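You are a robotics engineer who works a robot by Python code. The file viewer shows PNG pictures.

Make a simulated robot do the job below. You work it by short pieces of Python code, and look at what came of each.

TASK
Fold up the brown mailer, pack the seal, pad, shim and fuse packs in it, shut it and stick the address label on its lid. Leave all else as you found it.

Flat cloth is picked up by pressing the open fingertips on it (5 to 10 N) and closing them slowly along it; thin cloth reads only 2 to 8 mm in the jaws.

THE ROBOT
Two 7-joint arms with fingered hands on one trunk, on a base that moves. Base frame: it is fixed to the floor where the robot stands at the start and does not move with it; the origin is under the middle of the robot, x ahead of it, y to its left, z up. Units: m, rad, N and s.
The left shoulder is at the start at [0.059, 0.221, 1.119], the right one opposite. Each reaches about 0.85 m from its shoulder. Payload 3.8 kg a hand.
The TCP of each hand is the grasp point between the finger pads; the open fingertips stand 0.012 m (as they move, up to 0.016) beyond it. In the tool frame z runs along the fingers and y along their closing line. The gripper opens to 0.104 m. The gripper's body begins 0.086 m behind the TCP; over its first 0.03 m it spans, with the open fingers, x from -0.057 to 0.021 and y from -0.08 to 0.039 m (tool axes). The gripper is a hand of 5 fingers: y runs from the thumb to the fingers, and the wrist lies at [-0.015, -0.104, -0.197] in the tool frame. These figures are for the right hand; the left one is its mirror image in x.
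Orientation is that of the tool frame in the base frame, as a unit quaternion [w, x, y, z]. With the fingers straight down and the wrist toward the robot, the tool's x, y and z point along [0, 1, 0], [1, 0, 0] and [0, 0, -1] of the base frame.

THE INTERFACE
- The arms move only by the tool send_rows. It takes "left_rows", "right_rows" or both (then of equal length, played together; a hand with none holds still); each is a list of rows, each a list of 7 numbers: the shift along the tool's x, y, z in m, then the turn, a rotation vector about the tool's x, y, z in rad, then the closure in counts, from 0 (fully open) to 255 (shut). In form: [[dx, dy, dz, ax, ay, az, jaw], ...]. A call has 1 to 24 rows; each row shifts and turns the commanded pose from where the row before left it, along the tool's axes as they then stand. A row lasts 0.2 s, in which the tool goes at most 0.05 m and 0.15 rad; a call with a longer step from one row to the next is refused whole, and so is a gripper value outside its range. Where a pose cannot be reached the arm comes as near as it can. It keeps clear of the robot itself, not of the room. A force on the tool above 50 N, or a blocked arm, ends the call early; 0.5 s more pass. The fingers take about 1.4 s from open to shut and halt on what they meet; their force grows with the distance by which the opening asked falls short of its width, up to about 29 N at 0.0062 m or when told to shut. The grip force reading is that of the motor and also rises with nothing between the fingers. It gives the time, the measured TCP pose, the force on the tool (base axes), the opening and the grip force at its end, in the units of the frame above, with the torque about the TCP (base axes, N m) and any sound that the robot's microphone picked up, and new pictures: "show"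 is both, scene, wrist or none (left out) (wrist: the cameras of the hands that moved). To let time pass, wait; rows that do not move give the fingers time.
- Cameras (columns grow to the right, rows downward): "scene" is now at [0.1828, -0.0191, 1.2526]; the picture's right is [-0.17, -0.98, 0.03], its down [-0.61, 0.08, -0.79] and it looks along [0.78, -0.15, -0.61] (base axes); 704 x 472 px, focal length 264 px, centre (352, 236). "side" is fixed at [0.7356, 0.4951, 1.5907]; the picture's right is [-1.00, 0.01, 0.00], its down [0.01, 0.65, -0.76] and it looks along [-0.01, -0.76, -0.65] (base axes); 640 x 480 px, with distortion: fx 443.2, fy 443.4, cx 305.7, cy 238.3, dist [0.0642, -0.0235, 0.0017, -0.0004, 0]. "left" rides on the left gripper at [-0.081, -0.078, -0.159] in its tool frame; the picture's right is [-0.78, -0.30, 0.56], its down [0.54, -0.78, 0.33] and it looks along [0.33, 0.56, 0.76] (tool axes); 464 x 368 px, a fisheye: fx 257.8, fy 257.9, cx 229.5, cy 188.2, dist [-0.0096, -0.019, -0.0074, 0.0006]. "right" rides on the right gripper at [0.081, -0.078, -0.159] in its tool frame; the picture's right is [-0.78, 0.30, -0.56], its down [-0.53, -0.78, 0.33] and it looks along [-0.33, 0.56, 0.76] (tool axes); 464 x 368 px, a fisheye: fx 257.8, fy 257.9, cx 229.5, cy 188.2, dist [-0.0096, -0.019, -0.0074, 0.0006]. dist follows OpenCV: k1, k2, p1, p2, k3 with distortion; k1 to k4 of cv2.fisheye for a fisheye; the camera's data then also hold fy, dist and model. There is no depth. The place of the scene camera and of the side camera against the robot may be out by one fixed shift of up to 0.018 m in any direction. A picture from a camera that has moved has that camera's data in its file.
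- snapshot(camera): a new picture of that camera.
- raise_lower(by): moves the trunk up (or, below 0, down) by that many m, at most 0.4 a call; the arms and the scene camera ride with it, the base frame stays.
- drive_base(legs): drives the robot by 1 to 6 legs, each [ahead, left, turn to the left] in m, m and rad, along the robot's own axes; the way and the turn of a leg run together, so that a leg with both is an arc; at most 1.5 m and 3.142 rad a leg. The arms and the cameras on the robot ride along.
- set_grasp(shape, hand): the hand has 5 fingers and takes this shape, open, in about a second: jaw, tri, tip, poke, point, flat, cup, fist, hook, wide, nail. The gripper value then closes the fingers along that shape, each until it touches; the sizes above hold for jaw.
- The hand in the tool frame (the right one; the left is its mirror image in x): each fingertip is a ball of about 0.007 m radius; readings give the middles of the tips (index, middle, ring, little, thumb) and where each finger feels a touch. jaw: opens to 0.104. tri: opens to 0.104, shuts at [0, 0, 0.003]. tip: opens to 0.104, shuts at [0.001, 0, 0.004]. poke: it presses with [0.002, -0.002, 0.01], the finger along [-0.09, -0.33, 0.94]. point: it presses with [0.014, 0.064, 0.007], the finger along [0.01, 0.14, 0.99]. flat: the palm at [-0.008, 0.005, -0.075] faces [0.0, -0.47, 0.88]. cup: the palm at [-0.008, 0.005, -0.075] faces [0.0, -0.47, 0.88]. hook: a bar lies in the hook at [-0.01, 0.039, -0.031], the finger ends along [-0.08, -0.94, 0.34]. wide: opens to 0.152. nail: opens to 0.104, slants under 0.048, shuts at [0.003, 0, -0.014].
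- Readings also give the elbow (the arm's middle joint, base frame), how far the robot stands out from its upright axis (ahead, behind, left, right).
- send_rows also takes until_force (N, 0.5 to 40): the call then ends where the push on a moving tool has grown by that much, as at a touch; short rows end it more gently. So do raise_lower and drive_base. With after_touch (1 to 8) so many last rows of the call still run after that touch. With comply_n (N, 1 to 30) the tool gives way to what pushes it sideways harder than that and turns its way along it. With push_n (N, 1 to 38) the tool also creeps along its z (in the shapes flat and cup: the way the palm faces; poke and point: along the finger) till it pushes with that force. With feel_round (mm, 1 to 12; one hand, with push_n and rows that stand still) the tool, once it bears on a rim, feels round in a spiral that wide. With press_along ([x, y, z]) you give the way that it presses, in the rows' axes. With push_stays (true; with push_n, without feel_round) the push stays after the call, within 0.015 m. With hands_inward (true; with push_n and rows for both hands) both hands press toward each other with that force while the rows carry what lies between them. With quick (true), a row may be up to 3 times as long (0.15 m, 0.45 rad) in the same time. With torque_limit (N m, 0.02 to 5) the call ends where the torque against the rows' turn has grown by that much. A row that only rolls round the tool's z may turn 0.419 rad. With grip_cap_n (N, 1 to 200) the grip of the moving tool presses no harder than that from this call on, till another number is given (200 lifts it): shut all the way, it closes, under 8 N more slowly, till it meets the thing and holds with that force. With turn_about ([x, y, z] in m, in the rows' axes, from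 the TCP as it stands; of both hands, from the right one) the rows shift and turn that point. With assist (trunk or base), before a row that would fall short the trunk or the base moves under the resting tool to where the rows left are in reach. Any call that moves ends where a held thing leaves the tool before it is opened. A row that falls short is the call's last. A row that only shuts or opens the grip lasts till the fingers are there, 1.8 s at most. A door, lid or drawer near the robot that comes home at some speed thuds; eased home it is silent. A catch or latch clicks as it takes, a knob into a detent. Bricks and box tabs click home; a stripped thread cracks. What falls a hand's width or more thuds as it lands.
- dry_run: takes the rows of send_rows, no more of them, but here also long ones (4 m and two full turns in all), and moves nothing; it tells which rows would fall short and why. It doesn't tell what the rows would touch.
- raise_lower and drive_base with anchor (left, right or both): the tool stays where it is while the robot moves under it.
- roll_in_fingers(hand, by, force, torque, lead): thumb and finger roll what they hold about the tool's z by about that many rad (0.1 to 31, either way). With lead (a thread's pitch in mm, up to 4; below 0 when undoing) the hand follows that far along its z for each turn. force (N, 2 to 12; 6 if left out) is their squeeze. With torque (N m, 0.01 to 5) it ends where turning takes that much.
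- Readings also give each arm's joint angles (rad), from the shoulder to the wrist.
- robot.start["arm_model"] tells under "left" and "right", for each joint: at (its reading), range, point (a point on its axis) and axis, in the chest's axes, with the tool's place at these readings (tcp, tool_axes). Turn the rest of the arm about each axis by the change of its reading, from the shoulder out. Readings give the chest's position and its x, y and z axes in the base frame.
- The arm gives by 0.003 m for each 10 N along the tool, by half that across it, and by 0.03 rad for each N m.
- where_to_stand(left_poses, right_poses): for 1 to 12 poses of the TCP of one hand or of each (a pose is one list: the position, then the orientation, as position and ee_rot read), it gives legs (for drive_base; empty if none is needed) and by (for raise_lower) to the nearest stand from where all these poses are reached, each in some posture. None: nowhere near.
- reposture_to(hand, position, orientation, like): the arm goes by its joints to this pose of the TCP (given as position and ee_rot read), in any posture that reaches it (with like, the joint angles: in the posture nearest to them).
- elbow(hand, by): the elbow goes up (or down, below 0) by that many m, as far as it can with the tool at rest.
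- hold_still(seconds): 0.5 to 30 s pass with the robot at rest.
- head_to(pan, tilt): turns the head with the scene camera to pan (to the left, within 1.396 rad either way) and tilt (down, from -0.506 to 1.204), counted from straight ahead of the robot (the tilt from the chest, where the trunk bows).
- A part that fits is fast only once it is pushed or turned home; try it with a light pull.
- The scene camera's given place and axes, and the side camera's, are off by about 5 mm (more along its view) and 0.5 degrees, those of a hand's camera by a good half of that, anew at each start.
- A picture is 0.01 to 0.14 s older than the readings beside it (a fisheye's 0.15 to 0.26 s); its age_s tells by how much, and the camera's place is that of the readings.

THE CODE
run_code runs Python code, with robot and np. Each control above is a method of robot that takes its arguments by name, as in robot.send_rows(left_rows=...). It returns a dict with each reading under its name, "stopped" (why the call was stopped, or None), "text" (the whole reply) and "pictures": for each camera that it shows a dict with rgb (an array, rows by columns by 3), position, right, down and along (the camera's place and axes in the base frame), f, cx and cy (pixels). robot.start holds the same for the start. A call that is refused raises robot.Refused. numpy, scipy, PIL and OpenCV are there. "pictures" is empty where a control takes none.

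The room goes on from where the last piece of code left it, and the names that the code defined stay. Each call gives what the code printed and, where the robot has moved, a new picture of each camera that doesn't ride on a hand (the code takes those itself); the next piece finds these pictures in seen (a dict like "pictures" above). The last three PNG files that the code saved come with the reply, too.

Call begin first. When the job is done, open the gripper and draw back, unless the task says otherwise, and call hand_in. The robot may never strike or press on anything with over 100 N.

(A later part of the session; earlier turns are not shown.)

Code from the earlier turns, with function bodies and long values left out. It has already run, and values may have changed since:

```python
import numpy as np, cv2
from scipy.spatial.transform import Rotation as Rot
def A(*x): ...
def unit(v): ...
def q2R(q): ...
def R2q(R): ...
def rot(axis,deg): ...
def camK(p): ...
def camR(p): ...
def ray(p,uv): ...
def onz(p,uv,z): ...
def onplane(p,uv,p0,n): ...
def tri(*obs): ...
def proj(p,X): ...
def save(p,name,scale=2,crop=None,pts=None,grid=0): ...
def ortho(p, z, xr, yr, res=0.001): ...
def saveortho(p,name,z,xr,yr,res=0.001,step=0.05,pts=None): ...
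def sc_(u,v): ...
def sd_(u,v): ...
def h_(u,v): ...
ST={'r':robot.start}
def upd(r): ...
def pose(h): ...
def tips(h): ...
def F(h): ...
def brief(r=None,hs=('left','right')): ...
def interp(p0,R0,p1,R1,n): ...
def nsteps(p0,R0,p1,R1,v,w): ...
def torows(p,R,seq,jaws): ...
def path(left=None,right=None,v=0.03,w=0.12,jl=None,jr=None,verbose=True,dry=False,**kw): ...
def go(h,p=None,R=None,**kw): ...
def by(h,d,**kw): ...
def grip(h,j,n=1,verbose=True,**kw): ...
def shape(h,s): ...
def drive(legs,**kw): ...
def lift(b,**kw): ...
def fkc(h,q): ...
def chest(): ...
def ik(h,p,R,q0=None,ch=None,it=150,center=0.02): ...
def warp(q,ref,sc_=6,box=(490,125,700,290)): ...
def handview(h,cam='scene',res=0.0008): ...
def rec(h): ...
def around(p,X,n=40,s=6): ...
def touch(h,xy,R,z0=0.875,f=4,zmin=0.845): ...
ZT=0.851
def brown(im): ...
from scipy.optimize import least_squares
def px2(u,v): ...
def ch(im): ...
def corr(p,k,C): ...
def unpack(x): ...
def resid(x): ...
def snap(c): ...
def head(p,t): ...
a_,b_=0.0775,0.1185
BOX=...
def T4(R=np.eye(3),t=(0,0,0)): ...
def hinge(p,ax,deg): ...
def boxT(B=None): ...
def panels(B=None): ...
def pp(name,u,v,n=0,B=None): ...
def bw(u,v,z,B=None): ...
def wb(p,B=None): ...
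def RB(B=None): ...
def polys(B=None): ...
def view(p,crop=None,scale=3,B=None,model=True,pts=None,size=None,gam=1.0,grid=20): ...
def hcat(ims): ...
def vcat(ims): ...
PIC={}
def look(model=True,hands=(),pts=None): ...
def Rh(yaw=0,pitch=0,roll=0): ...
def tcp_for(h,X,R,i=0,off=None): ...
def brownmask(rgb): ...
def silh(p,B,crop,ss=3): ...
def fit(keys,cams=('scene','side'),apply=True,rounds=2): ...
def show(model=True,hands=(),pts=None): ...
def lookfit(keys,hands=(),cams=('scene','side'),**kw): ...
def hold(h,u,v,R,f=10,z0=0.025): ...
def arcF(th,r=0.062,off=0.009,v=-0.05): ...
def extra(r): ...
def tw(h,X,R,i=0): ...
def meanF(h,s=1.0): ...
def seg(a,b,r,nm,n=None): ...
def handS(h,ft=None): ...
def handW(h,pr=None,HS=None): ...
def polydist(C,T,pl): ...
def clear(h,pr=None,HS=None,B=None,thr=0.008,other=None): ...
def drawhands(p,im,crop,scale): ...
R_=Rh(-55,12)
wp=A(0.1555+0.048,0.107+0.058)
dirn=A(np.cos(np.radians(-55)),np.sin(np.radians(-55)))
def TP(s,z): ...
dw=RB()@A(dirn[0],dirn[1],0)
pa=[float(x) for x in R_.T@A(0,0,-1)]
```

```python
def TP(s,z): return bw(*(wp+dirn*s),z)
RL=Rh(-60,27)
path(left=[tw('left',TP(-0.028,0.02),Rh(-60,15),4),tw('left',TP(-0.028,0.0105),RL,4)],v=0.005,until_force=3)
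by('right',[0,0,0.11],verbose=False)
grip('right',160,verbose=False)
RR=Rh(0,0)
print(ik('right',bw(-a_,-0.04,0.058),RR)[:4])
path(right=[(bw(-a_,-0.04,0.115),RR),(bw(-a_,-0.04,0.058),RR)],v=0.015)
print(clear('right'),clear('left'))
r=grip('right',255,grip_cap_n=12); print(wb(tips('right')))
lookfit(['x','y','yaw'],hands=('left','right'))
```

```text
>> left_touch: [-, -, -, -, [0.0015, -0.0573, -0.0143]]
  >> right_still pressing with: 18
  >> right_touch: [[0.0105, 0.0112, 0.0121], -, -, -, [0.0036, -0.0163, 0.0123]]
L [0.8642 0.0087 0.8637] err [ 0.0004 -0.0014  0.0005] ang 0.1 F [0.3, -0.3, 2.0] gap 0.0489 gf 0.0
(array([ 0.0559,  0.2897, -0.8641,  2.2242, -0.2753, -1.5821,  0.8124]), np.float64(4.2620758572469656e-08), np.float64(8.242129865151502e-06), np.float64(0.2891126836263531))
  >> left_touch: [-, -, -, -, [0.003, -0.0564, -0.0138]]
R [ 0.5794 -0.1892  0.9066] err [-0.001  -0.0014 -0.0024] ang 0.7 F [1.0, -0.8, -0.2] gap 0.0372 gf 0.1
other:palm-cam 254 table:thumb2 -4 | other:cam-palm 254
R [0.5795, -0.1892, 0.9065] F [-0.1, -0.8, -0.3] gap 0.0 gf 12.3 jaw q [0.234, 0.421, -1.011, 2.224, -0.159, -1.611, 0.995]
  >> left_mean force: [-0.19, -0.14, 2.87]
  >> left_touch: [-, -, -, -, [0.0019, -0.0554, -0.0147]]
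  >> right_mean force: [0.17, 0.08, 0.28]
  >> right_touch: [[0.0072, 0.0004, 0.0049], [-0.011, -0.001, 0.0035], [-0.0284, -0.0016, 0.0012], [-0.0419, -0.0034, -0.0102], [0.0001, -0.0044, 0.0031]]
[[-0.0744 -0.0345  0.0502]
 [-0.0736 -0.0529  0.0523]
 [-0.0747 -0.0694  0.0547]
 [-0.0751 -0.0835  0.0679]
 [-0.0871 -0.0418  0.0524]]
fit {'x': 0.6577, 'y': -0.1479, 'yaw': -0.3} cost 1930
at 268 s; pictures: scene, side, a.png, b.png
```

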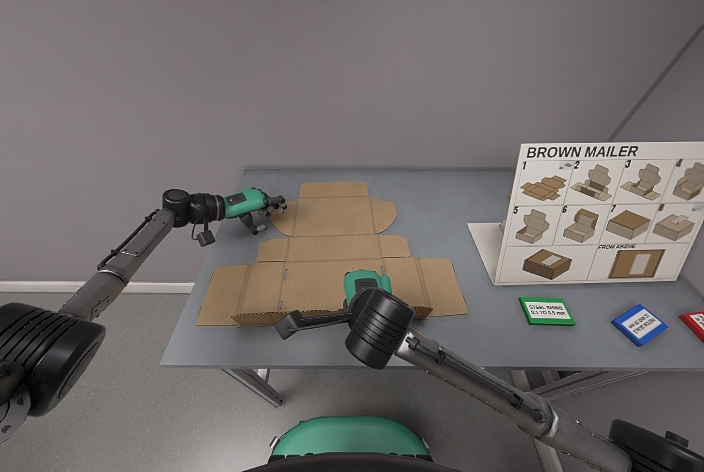

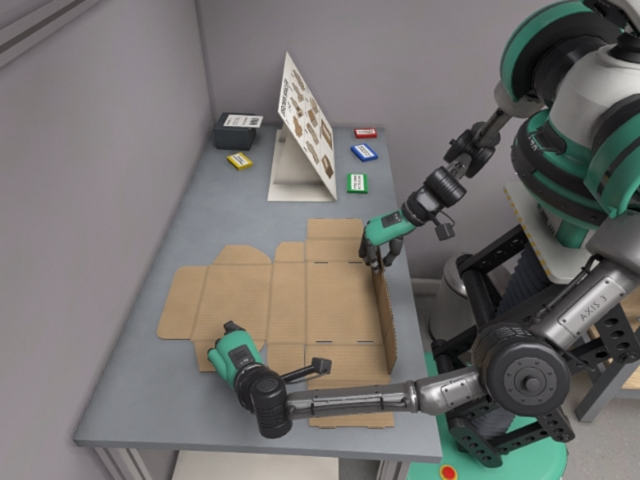

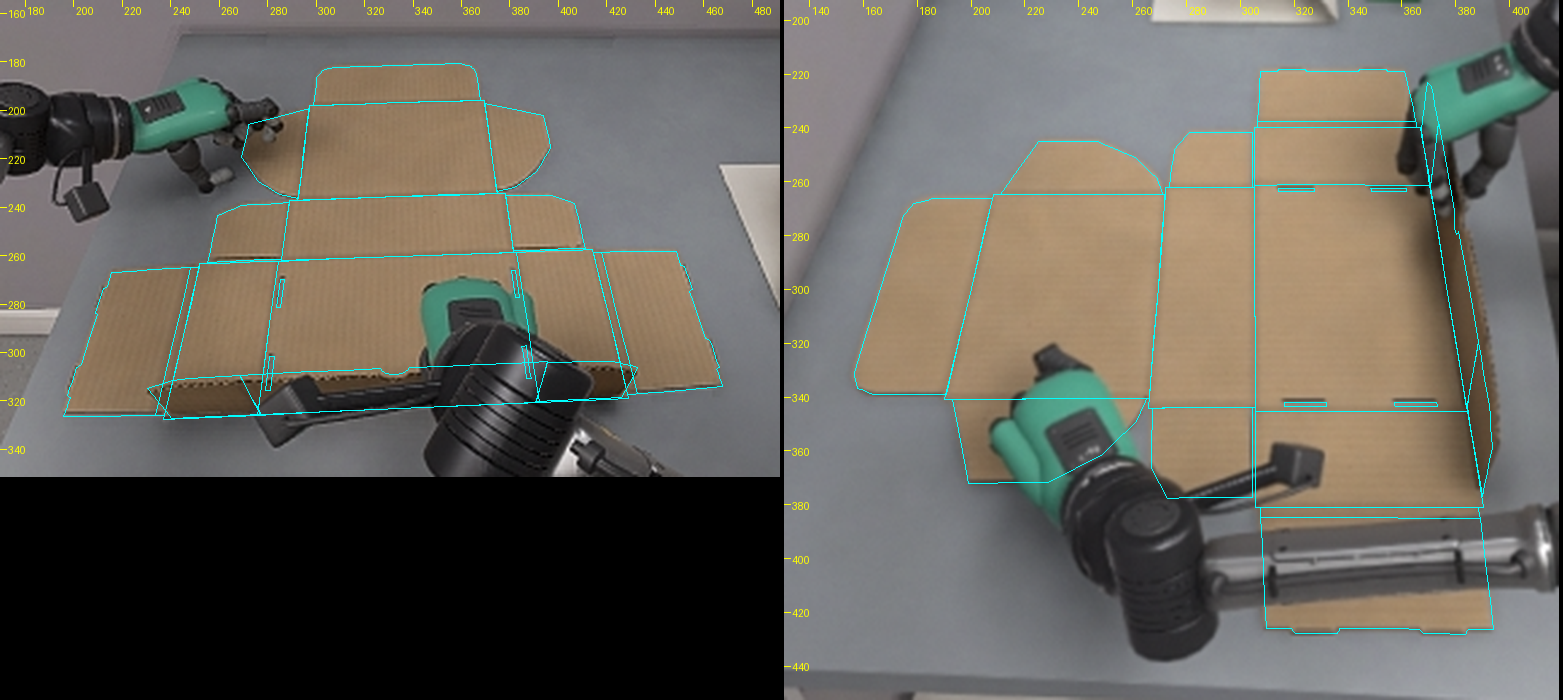

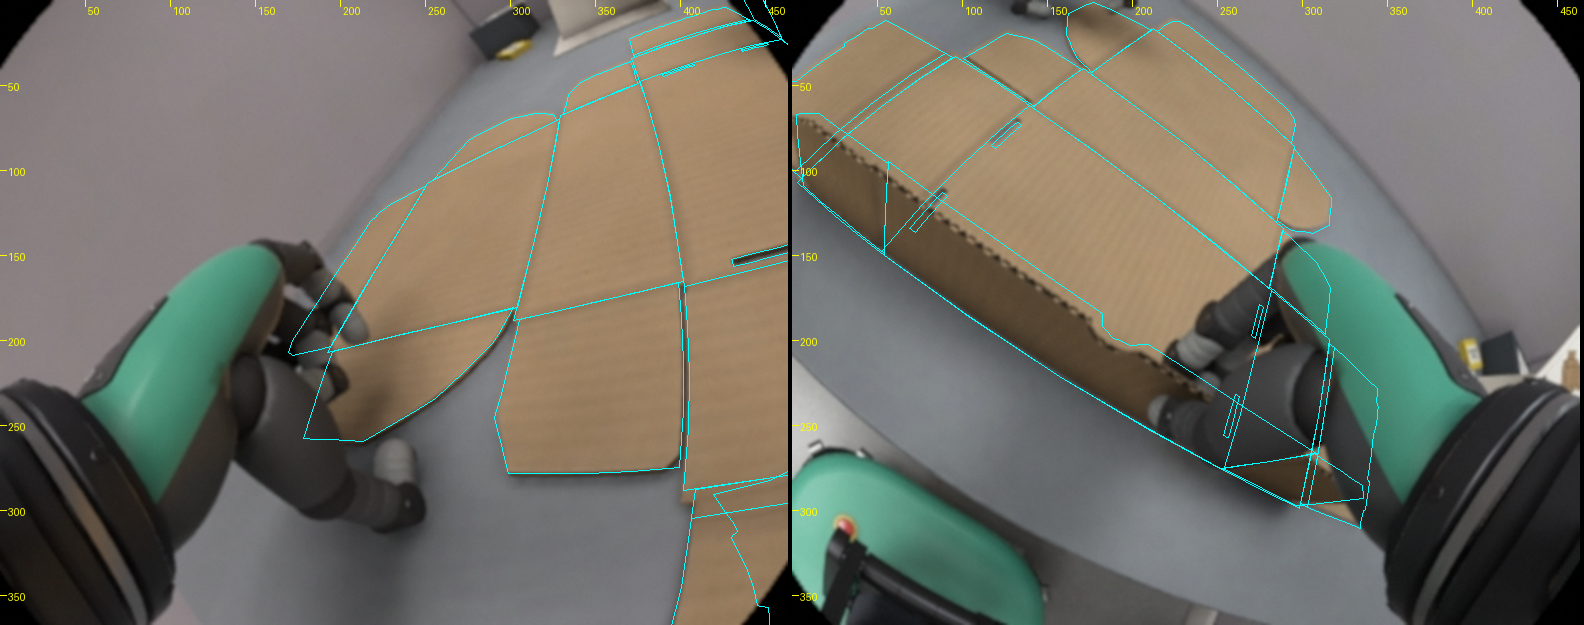

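```python
RL=Rh(-60,22)
path(left=[tw('left',TP(-0.028,0.0105),RL,4)],v=0.005)
def about(pr,c,ax,deg):
    R=rot(ax,deg); return (A(c)+R@(pr[0]-A(c)),R@pr[1])
PR0=pose('right'); piv=bw(0.378,0,0); vax=RB()[:,1]; BOX0=dict(BOX)
path(right=[about(PR0,piv,vax,d) for d in (3,6,8.5)],v=0.006)
BOX.update(pitch=8.5,z=0.054,x=BOX['x']+0.004)
lookfit(['x','y','yaw','z','pitch','roll','B','LID'],hands=('left','right'))
print(clear('left',thr=0.02))
```

```text
>> right_touch: [[0.0066, 0.0001, 0.005], [-0.0107, -0.0014, 0.0038], [-0.0266, -0.0011, 0.0015], [-0.0428, -0.0032, -0.012], [0.0004, -0.0036, 0.0036]]
L [0.8631 0.0091 0.8594] err [-0.0008 -0.0004 -0.0021] ang 0.4 F [0.2, -0.2, -0.9] gap 0.0496 gf 0.0
  >> right_touch: [[0.0072, 0.0003, 0.0047], [-0.0106, -0.001, 0.0026], [-0.0275, -0.0019, 0.0005], -, [0.0001, -0.0033, 0.0034]]
R [ 0.5948 -0.1879  0.9745] err [0.002  0.0013 0.0012] ang 0.3 F [-1.1, -0.1, -0.8] gap 0.0 gf 11.9
fit {'x': 0.6616, 'y': -0.1519, 'yaw': -1.5, 'z': 0.0569, 'pitch': 10.0, 'roll': 0.8, 'B': -2.4, 'LID': 6.0} cost 2157
WL:idx3 -1,mid2 5,mid3 7 | table:thumb2 -3 | other:cam-palm 245
at 273 s; pictures: scene, side, a.png, b.png
```

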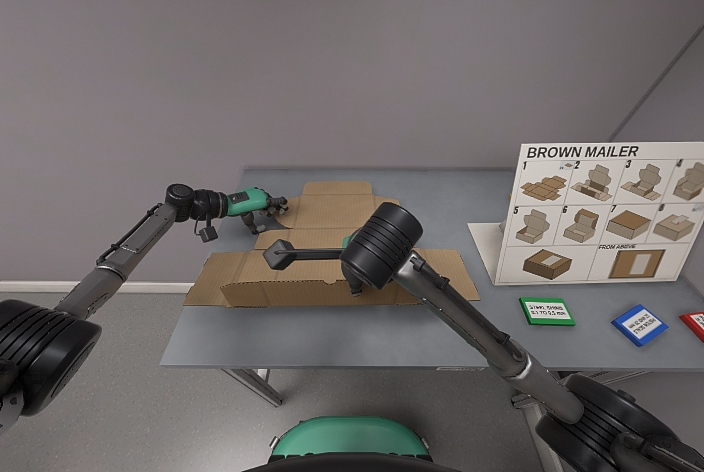

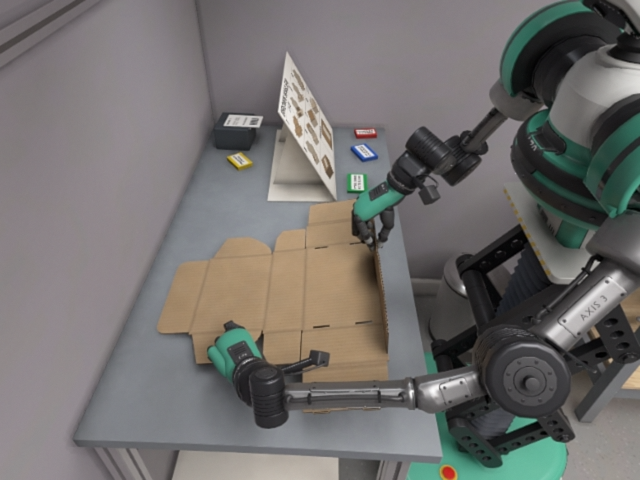

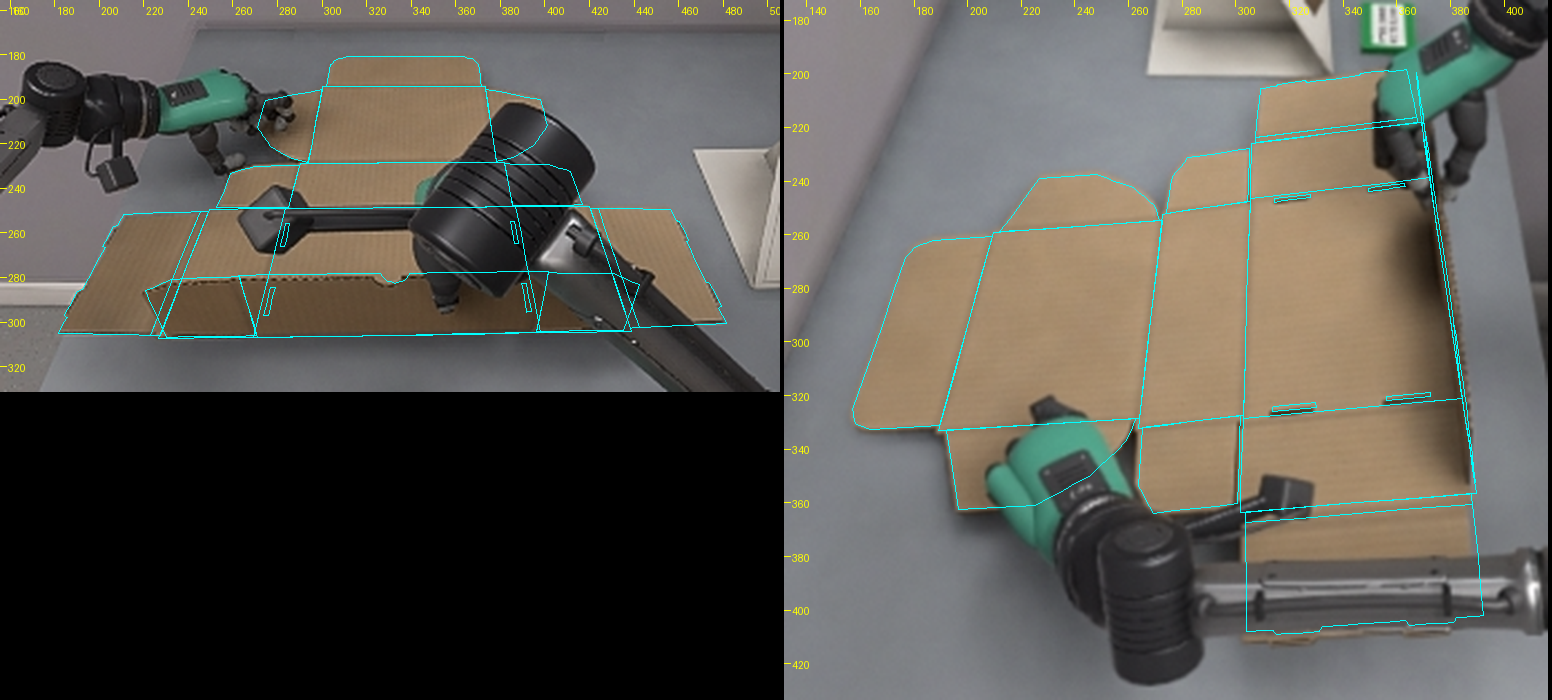

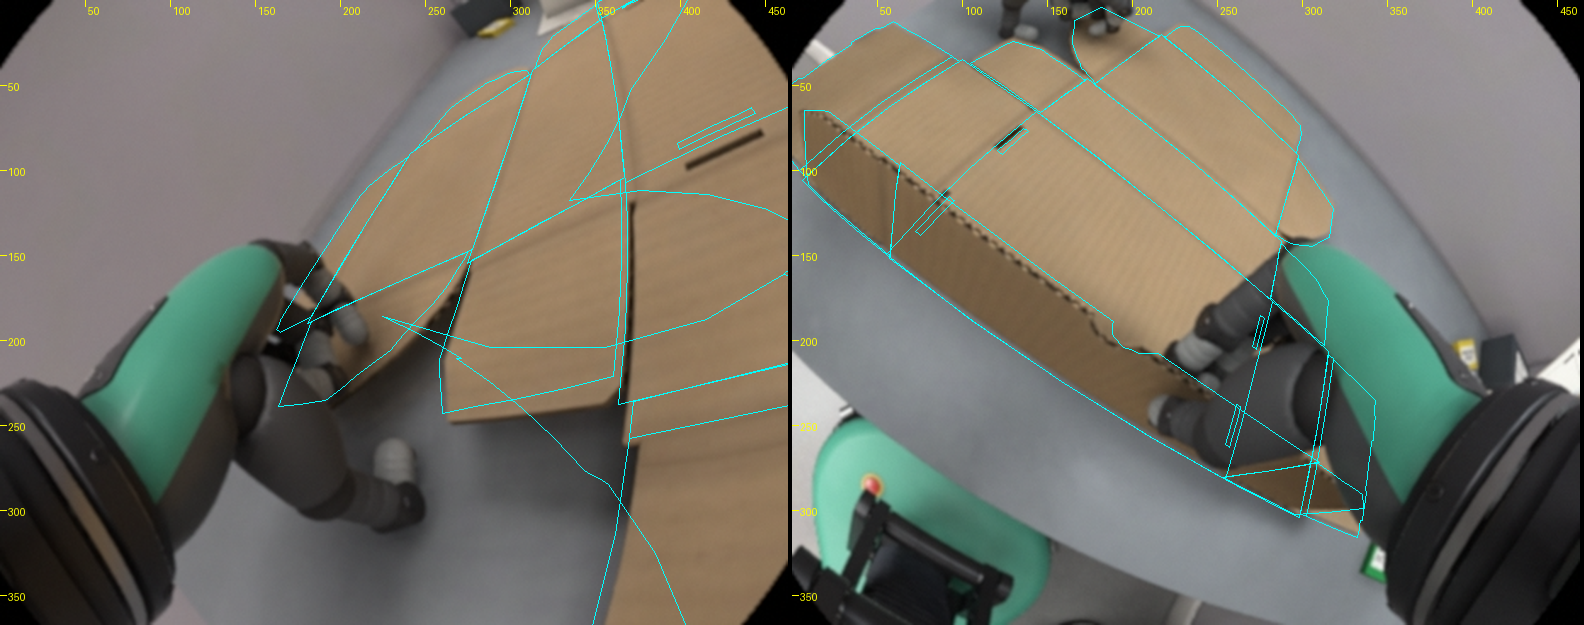

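```python
E=pp('WL',0.2075,0.167); print(E, tips('left')[4])
dw=RL[:,1].copy(); dw[2]=0; dw=unit(dw)
T=E+dw*0.014; T[2]=tips('left')[4][2]+0.0005
go('left',tcp_for('left',T,RL,4),RL,v=0.004,until_force=3)
PIC['left']=snap('left'); im1=view(PIC['left'],(100,100,400,368),2.2,model=False)
path(right=[about(PR0,piv,vax,d) for d in (6,3,0.0)],v=0.006)
BOX.update(pitch=0,z=0,roll=0,B=6,LID=0,x=0.658)
grip('right',170,verbose=False)
lookfit(['x','y','yaw','z','pitch','roll','B'],hands=('left','right')); save(im1,'c.png',1)
print(meanF('left'))
```

```text
[0.8705 0.0097 0.8757] [0.8455 0.0388 0.8592]
  >> right_touch: [[0.007, 0.0005, 0.0048], [-0.0099, -0.0012, 0.0025], [-0.0281, -0.0017, 0.001], -, [-0.0006, -0.0038, 0.0028]]
L [ 0.8938 -0.0313  0.8609] err [-0.0014  0.0008  0.0012] ang 0.4 F [0.7, -0.4, -0.1] gap 0.0496 gf 0.1
  >> left_touch: [-, -, -, -, [-0.0011, -0.0321, -0.0212]]
  >> right_touch: [[0.0071, 0.0004, 0.0052], [-0.0103, -0.0012, 0.0028], [-0.027, -0.0038, 0.0001], -, [0.0, -0.0045, 0.0024]]
R [ 0.5791 -0.1873  0.9092] err [-0.0005  0.0018  0.0027] ang 0.2 F [-1.8, 1.2, 1.8] gap 0.0 gf 12.2
fit {'x': 0.6578, 'y': -0.1483, 'yaw': -2.7, 'z': 0.0077, 'pitch': -0.9, 'roll': 1.5, 'B': 1.1} cost 1852
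(array([ 0.13, -0.04, -0.19]), [None, None, None, None, [-0.0007, -0.0289, -0.0201]])
at 282 s; pictures: scene, side, a.png, b.png, c.png
```

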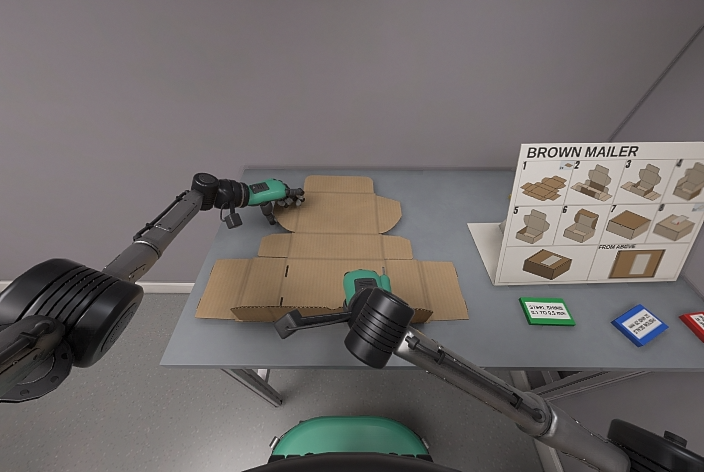

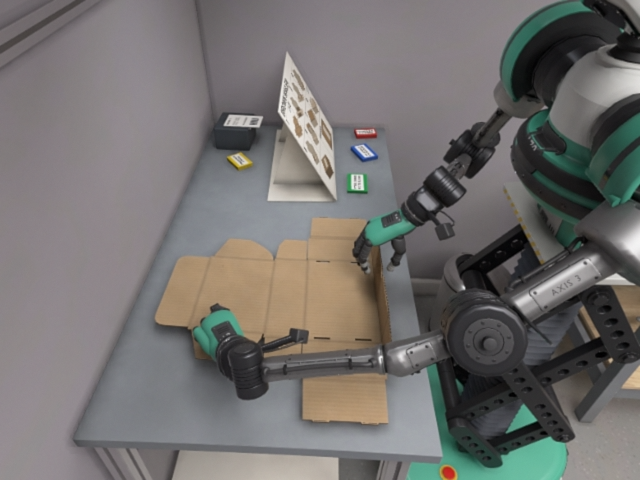

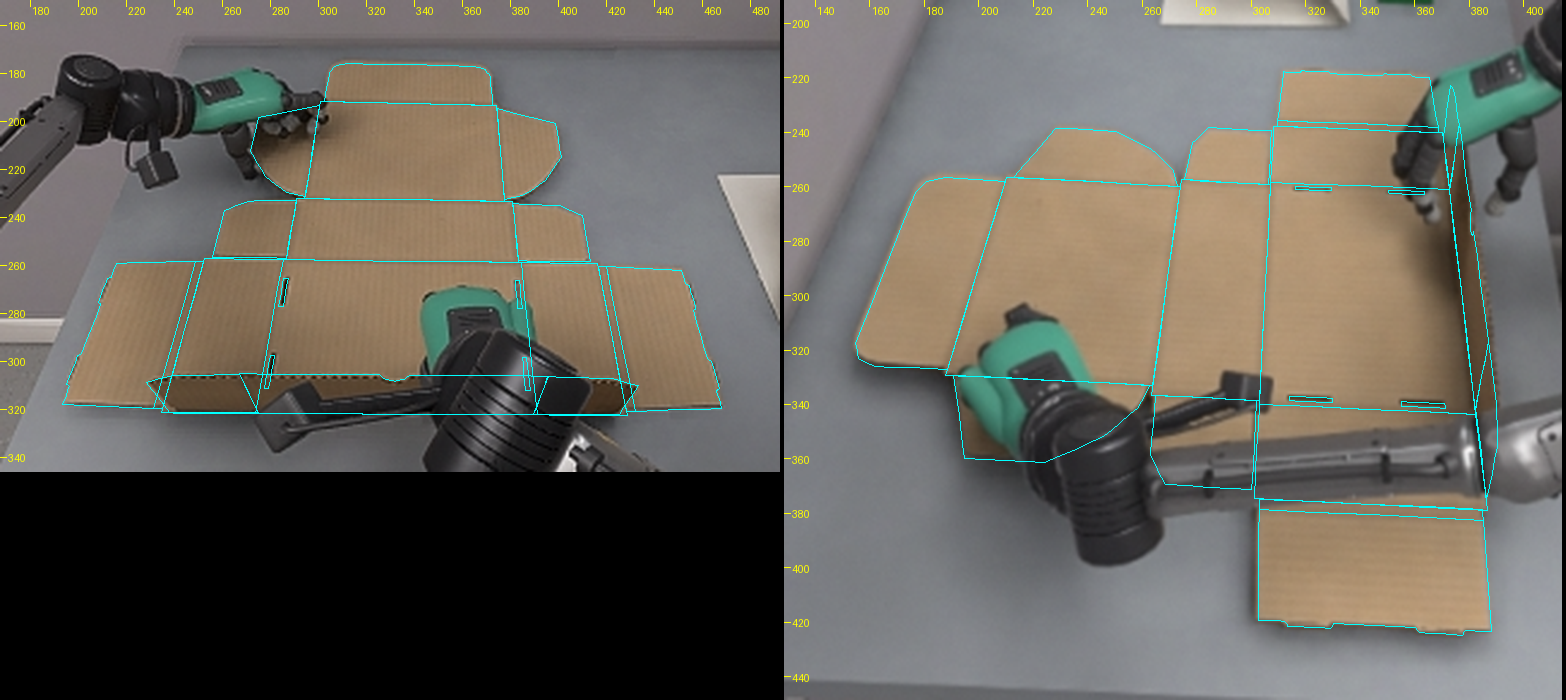

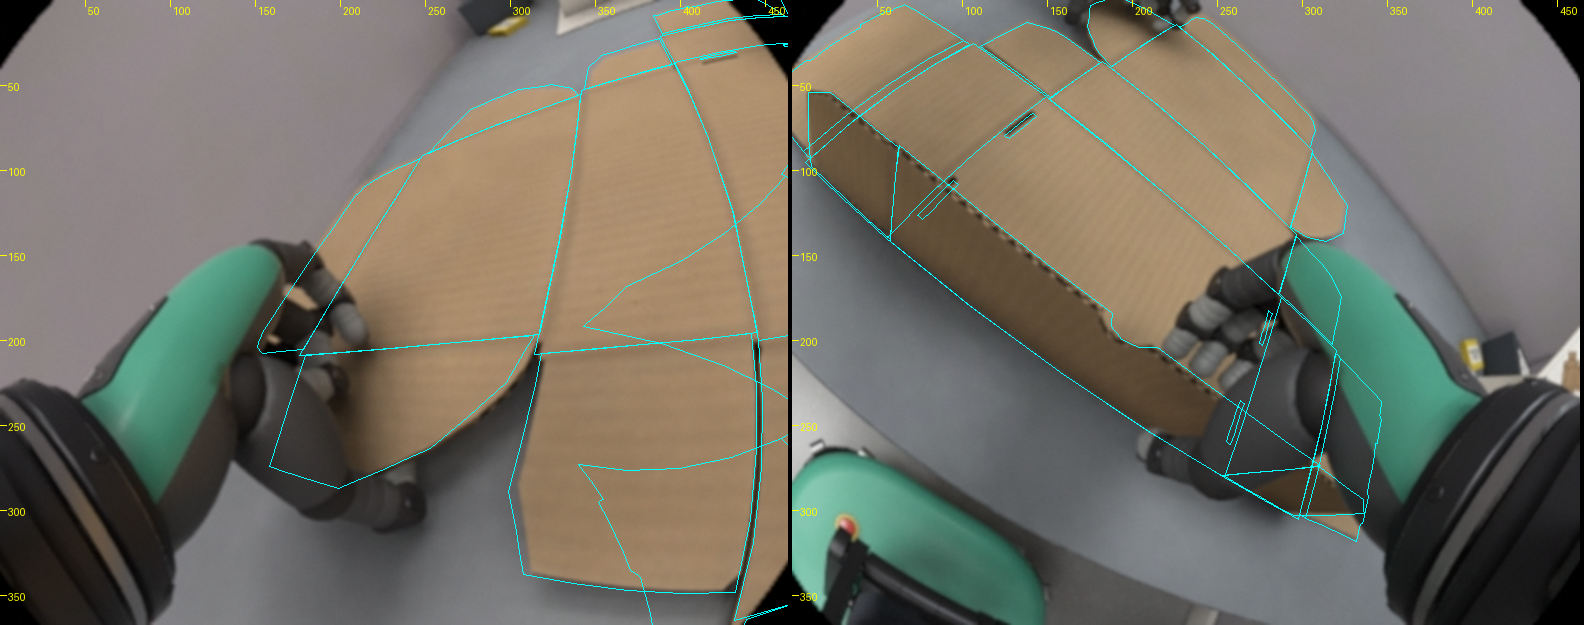

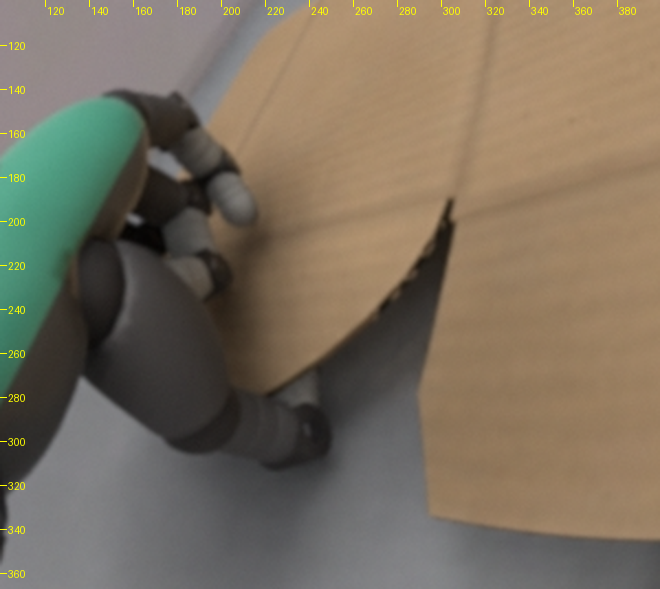

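```python
by('right',[0,0,0.055],verbose=False)
grip('right',235,grip_cap_n=200,verbose=False)
BOX.update(pitch=0,z=0,roll=0,B=6)
hold('right',-0.02,0.0,Rh(45),f=20,z0=0.115)
lookfit(['x','y','yaw','B'],hands=('left',))
src6=r'''
def mind(h,pr,HS,B,skip=(),other=None,arm=None):
    C,r,n=handW(h,pr,HS); n=np.array(n); best={}
    for k,(T,pl) in panels(B).items():
        if k.startswith('slot'): continue
        d=polydist(C,T,pl)-r
        for (kk,nn) in skip:
            if kk==k: d=np.where(n==nn,1,d)
        best[k]=d.min()
    best['table']=np.where(C[:,0]+r>0.503+0.056*(C[:,1]+0.15),C[:,2]-ZT-r,1).min()
    if other is not None:
        C2,r2,_=other; best['other']=(np.linalg.norm(C[:,None]-C2[None],axis=2)-r[:,None]-r2[None]).min()
    return best
def optR(h,X,Rprev,B,HS,i,skip,other=None,q0=None,want=0.012,wrot=0.3,Rpref=None,wpref=0.0,tip=None,useik=True,side=None):
    tip=A(ST['r'][h+'_fingertips'][i]) if tip is None else tip
    st={'q':q0 if q0 is not None else ST['r'][h+'_joint angles']}
    def res(x):
        R=Rot.from_rotvec(x).as_matrix()@Rprev; pr=(X-R@tip,R)
        d=mind(h,pr,HS,B,skip,other); out=[max(0,want-v)*100 for v in d.values()]+list(wrot*x)
        if Rpref is not None: out+=list(wpref*Rot.from_matrix(R@Rpref.T).as_rotvec())
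        if side is not None: out+=list(side(pr))
        if useik:
            q,e,a,m,_=ik(h,*pr,q0=st['q'],it=25); st['last']=q
            out+=[e*100,a*0.2,max(0,0.2-m)*5,max(0,0.6-q[3])*3]
        return A(out)
    s=least_squares(res,np.zeros(3),diff_step=None,jac='3-point' if 0 else (lambda x:np.stack([(res(x+0.02*e)-res(x-0.02*e))/0.04 for e in np.eye(3)],1)),max_nfev=12)
    R=Rot.from_rotvec(s.x).as_matrix()@Rprev; res(s.x)
    return R,st.get('last')
'''
open('lib6.py','w').write(src6); exec(src6)
import time; t0=time.time()
HSL=handS('left'); OTH=handW('right'); Rp=pose('left')[1]; q=ST['r']['left_joint angles']; PLAN=[]
vax=RB()[:,1]
for th in (12,20,30,40,50,60,70,80,90,100,110,120):
    B=dict(BOX,B=th,LID=3,WL=8); X=pp('WL',0.218,0.155,-0.0095,B)
    Rg=rot(vax,-6)@Rp
    Rp,q=optR('left',X,Rg,B,HSL,4,[('WL','thumb3')],OTH,q,want=0.008)
    pr=(tcp_for('left',X,Rp,4),Rp); PLAN.append((th,pr))
    print(th,wb(pr[0]),(RB().T@Rp)[:,1].round(2),(RB().T@Rp)[:,2].round(2),q.round(2),clear('left',pr,B=B))
print(time.time()-t0)
```

```text
hold [-0.0188  0.0004  0.0145] [-2.9 -1.3 19.6]
fit {'x': 0.6583, 'y': -0.149, 'yaw': -2.8, 'B': 6.0} cost 2381
12 [0.229  0.1307 0.05  ] [ 0.16 -0.55  0.82] [ 0.66 -0.56 -0.5 ] [ 0.63  0.19  0.06  0.59  1.98 -1.16 -2.29] WL:thumb3 0,thumb2 5 | table:thumb2 7 | other:cam-idx1 148
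20 [0.2208 0.1315 0.0716] [ 0.06 -0.5   0.87] [ 0.69 -0.61 -0.4 ] [ 0.64  0.15  0.21  0.58  1.92 -1.29 -2.34] WL:thumb3 0,thumb2 6 | IL:cam 8 | other:cam-idx1 153
30 [0.2059 0.1314 0.0955] [-0.08 -0.47  0.88] [ 0.68 -0.67 -0.3 ] [ 0.65  0.14  0.29  0.59  1.88 -1.44 -2.39] WL:thumb3 0,thumb2 6 | IL:cam 8 | other:cam-idx1 163
40 [0.1868 0.1313 0.1163] [-0.23 -0.45  0.86] [ 0.66 -0.73 -0.21] [ 0.66  0.15  0.32  0.59  1.87 -1.59 -2.44] WL:thumb3 0,thumb2 7 | IL:cam 8 | other:idx1-palm 167
50 [0.1635 0.1305 0.1325] [-0.39 -0.45  0.8 ] [ 0.61 -0.78 -0.14] [ 0.65  0.17  0.29  0.63  1.88 -1.72 -2.52] WL:thumb3 0,ring2 7,thumb2 7 | IL:cam 8 | other:idx1-palm 153
60 [0.1377 0.1291 0.143 ] [-0.56 -0.49  0.67] [ 0.58 -0.81 -0.09] [ 0.59  0.19  0.23  0.77  1.91 -1.79 -2.62] WL:thumb3 0,thumb2 8 | other:idx1-palm 133
70 [0.1117 0.1282 0.1492] [-0.68 -0.51  0.52] [ 0.58 -0.81 -0.04] [ 0.48  0.22  0.18  0.95  1.95 -1.81 -2.73] WL:thumb3 0,thumb2 8 | other:idx2-palm 113
80 [0.0861 0.1279 0.1529] [-0.74 -0.52  0.42] [ 0.58 -0.82  0.01] [ 0.38  0.24  0.16  1.1   1.99 -1.81 -2.81] WL:thumb3 0,thumb2 7,ring2 7 | other:idx2-palm 99
90 [0.0631 0.1265 0.1534] [-0.73 -0.59  0.36] [ 0.64 -0.77  0.02] [ 0.23  0.23  0.2   1.32  1.99 -1.74 -2.82] WL:thumb3 0,ring2 5,thumb2 5 | other:idx2-palm 87
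100 [0.0419 0.1245 0.1491] [-0.66 -0.69  0.3 ] [ 0.72 -0.69  0.02] [ 0.07  0.18  0.26  1.53  1.93 -1.63 -2.85] WL:thumb3 0,ring2 2,thumb2 2 | other:idx2-palm 74
110 [0.0173 0.1235 0.1314] [-0.69 -0.73  0.02] [ 0.71 -0.68 -0.18] [-0.04  0.33  0.18  1.75  1.78 -1.54 -2.85] WL:ring2 -1,ring3 0,thumb3 0 | other:idx2-palm 59
120 [-0.0041  0.1268  0.108 ] [-0.68 -0.67 -0.32] [ 0.74 -0.59 -0.33] [-0.16  0.53  0.08  1.99  1.57 -1.36 -2.85] WL:ring2 0,thumb3 0,thumb1 0 | other:idx2-palm 63
17.645264387130737
at 297 s; pictures: scene, side, a.png, b.png
```

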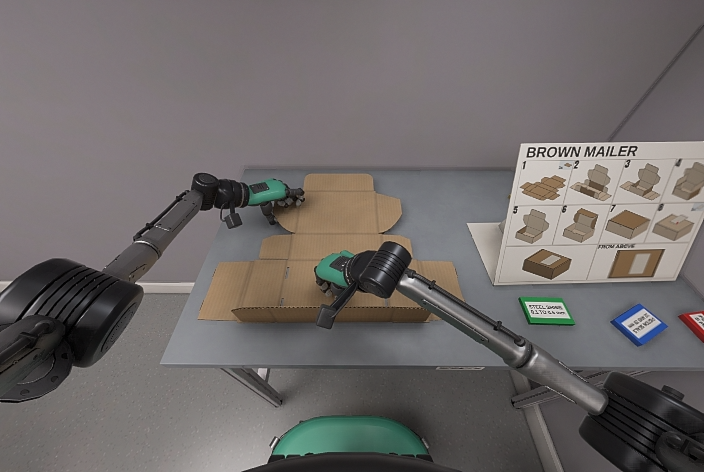

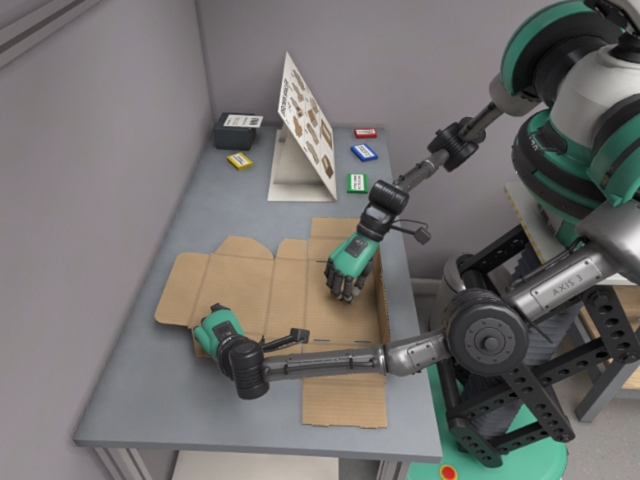

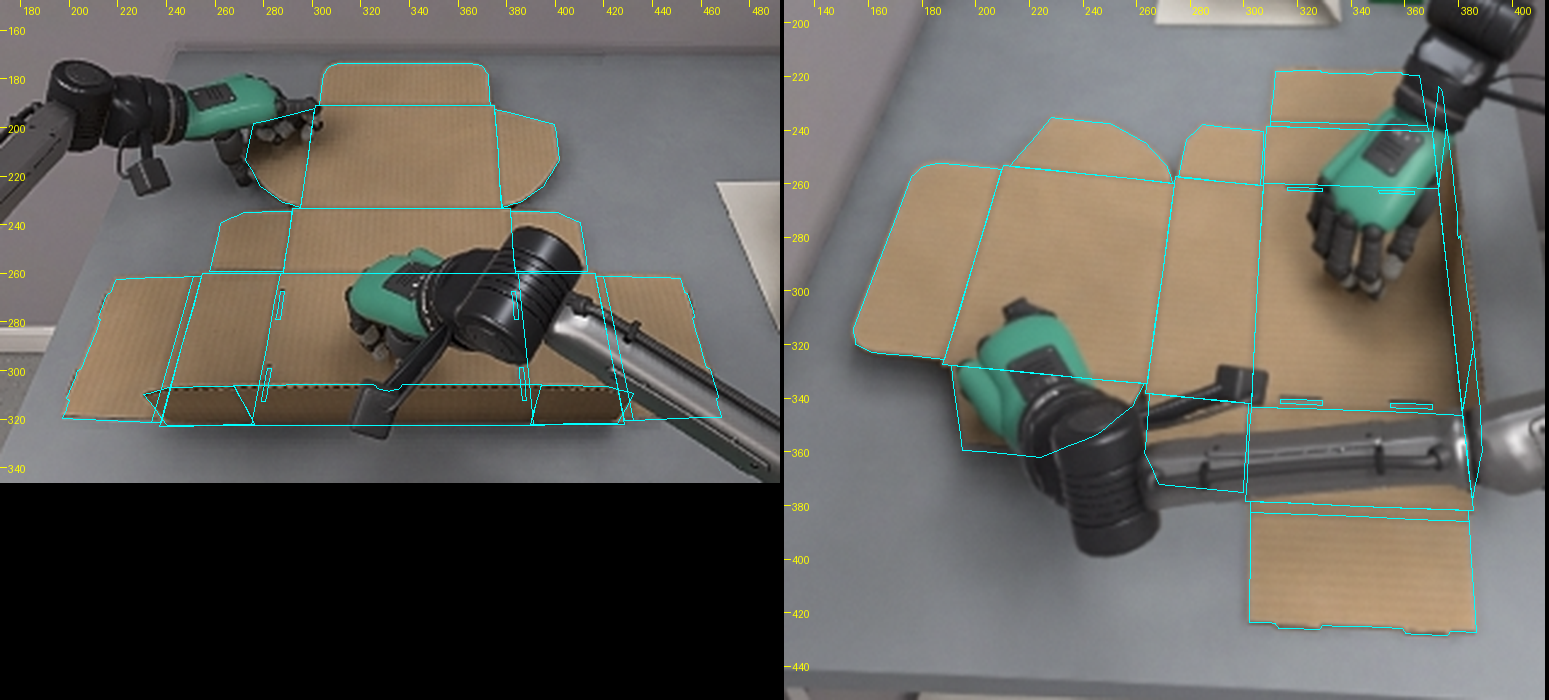

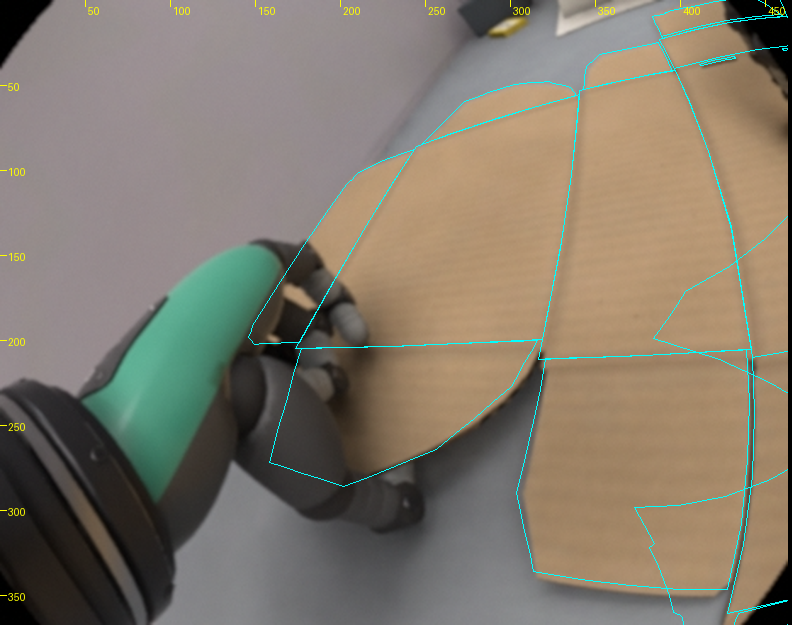

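```python
def fat(HS,e=0.02):
    C,r,n=HS; return C,r+A([e if x in('cam','wrist','flange') else 0 for x in n]),n
src6=src6.replace('0.6-q[3]','0.42-q[3]'); open('lib6.py','w').write(src6); exec(src6)
HSL=fat(handS('left'),0.025); Rp=pose('left')[1]; q=ST['r']['left_joint angles']; PLAN=[]
for th in (12,20,30,40,50,60,70,80,90):
    B=dict(BOX,B=th,LID=3,WL=8); X=pp('WL',0.216,0.153,-0.0095,B)
    Rp,q=optR('left',X,rot(vax,-6)@Rp,B,HSL,4,[('WL','thumb3'),('WL','thumb2')],OTH,q,want=0.007,wrot=0.6)
    pr=(tcp_for('left',X,Rp,4),Rp); PLAN.append((th,pr))
    print(th,wb(pr[0]),(RB().T@Rp)[:,1].round(2),(RB().T@Rp)[:,2].round(2),q.round(2),clear('left',pr,B=B))
r=path(left=[p for _,p in PLAN],dry=True)
if 'every row' in r['text']:
    for th,pr in PLAN[:5]:
        path(left=[pr],v=0.006,w=0.06,verbose=False); print(th,meanF('left',0.5),pose('left')[0]-pr[0])
    BOX.update(B=48,LID=3,WL=8)
    lookfit(['x','y','yaw','B','LID','WL'],hands=('left','right'))
```

```text
12 [0.2306 0.1244 0.033 ] [ 0.42 -0.78  0.47] [ 0.33 -0.35 -0.87] [ 0.72  0.36 -0.41  0.82  1.68 -0.93 -1.55] WL:thumb2 -2,thumb3 0,mid2 7 | other:cam-palm 150
20 [0.2245 0.1243 0.0542] [ 0.34 -0.77  0.53] [ 0.44 -0.37 -0.82] [ 0.6   0.38 -0.32  1.    1.68 -0.91 -1.62] WL:thumb2 -2,thumb3 0,mid2 7 | other:cam-palm 147
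30 [0.2124 0.124  0.0791] [ 0.24 -0.77  0.59] [ 0.55 -0.4  -0.73] [ 0.49  0.37 -0.21  1.15  1.7  -0.92 -1.74] WL:thumb2 -2,thumb3 0,mid2 7 | other:cam-palm 147
40 [0.1964 0.1238 0.1014] [ 0.12 -0.77  0.63] [ 0.66 -0.41 -0.63] [ 0.37  0.34 -0.1   1.29  1.73 -0.94 -1.89] WL:thumb2 -2,thumb3 0,mid2 7 | other:cam-palm 146
50 [0.1771 0.1236 0.1203] [ 0.01 -0.77  0.63] [ 0.76 -0.41 -0.51] [ 0.26  0.28  0.01  1.42  1.75 -0.97 -2.06] WL:thumb2 -2,thumb3 0,ring2 7 | other:palm-palm 139
60 [0.1548 0.1235 0.1355] [-0.11 -0.78  0.62] [ 0.83 -0.41 -0.38] [ 0.17  0.21  0.1   1.51  1.78 -1.03 -2.26] WL:thumb2 -2,thumb3 0,ring2 7 | other:palm-palm 124
70 [0.1287 0.1227 0.1459] [-0.25 -0.78  0.57] [ 0.86 -0.45 -0.24] [ 0.12  0.15  0.18  1.55  1.83 -1.17 -2.45] WL:thumb2 -2,thumb3 0,ring2 7 | other:palm-palm 109
80 [0.1028 0.1213 0.1491] [-0.35 -0.83  0.43] [ 0.88 -0.45 -0.16] [ 0.05  0.13  0.21  1.64  1.8  -1.24 -2.61] WL:thumb2 -2,thumb3 0,ring2 7 | other:idx1-palm 86
90 [0.0792 0.1198 0.1448] [-0.35 -0.91  0.21] [ 0.92 -0.38 -0.11] [-0.07  0.14  0.2   1.8   1.71 -1.18 -2.76] WL:thumb2 -5,thumb3 0,thumb1 6 | other:idx1-palm 57
every row is in reach
left fingertips at the last pose, as now bent (base frame): [[0.72, -0.055, 1.002], [0.705, -0.008, 1.008], [0.703, 0.0, 1.024], [0.699, 0.006, 1.035], [0.745, 0.002, 0.99]]
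12 (array([-0.49,  1.68, -1.81]), [None, None, None, None, [-0.002, -0.0285, -0.0194]]) [-0.001  -0.0002 -0.0013]
20 (array([-0.45,  0.45, -3.13]), [None, None, None, None, [-0.0018, -0.0276, -0.0196]]) [0.0013 0.0001 0.0009]
30 (array([ 1.22, -0.19, -1.95]), [None, None, None, None, [-0.0026, -0.0286, -0.0188]]) [ 0.0005 -0.0002  0.0001]
40 (array([ 1.47,  0.02, -2.04]), [None, None, None, None, [-0.0024, -0.028, -0.0186]]) [-0.0008  0.0003 -0.0007]
50 (array([ 1.52,  0.36, -2.09]), [None, None, None, None, [-0.0027, -0.0277, -0.0184]]) [-0.0011  0.001   0.0002]
fit {'x': 0.6591, 'y': -0.1487, 'yaw': -2.8, 'B': 42.5, 'LID': 6.1, 'WL': 2.0} cost 2291
at 306 s; pictures: scene, side, a.png, b.png
```

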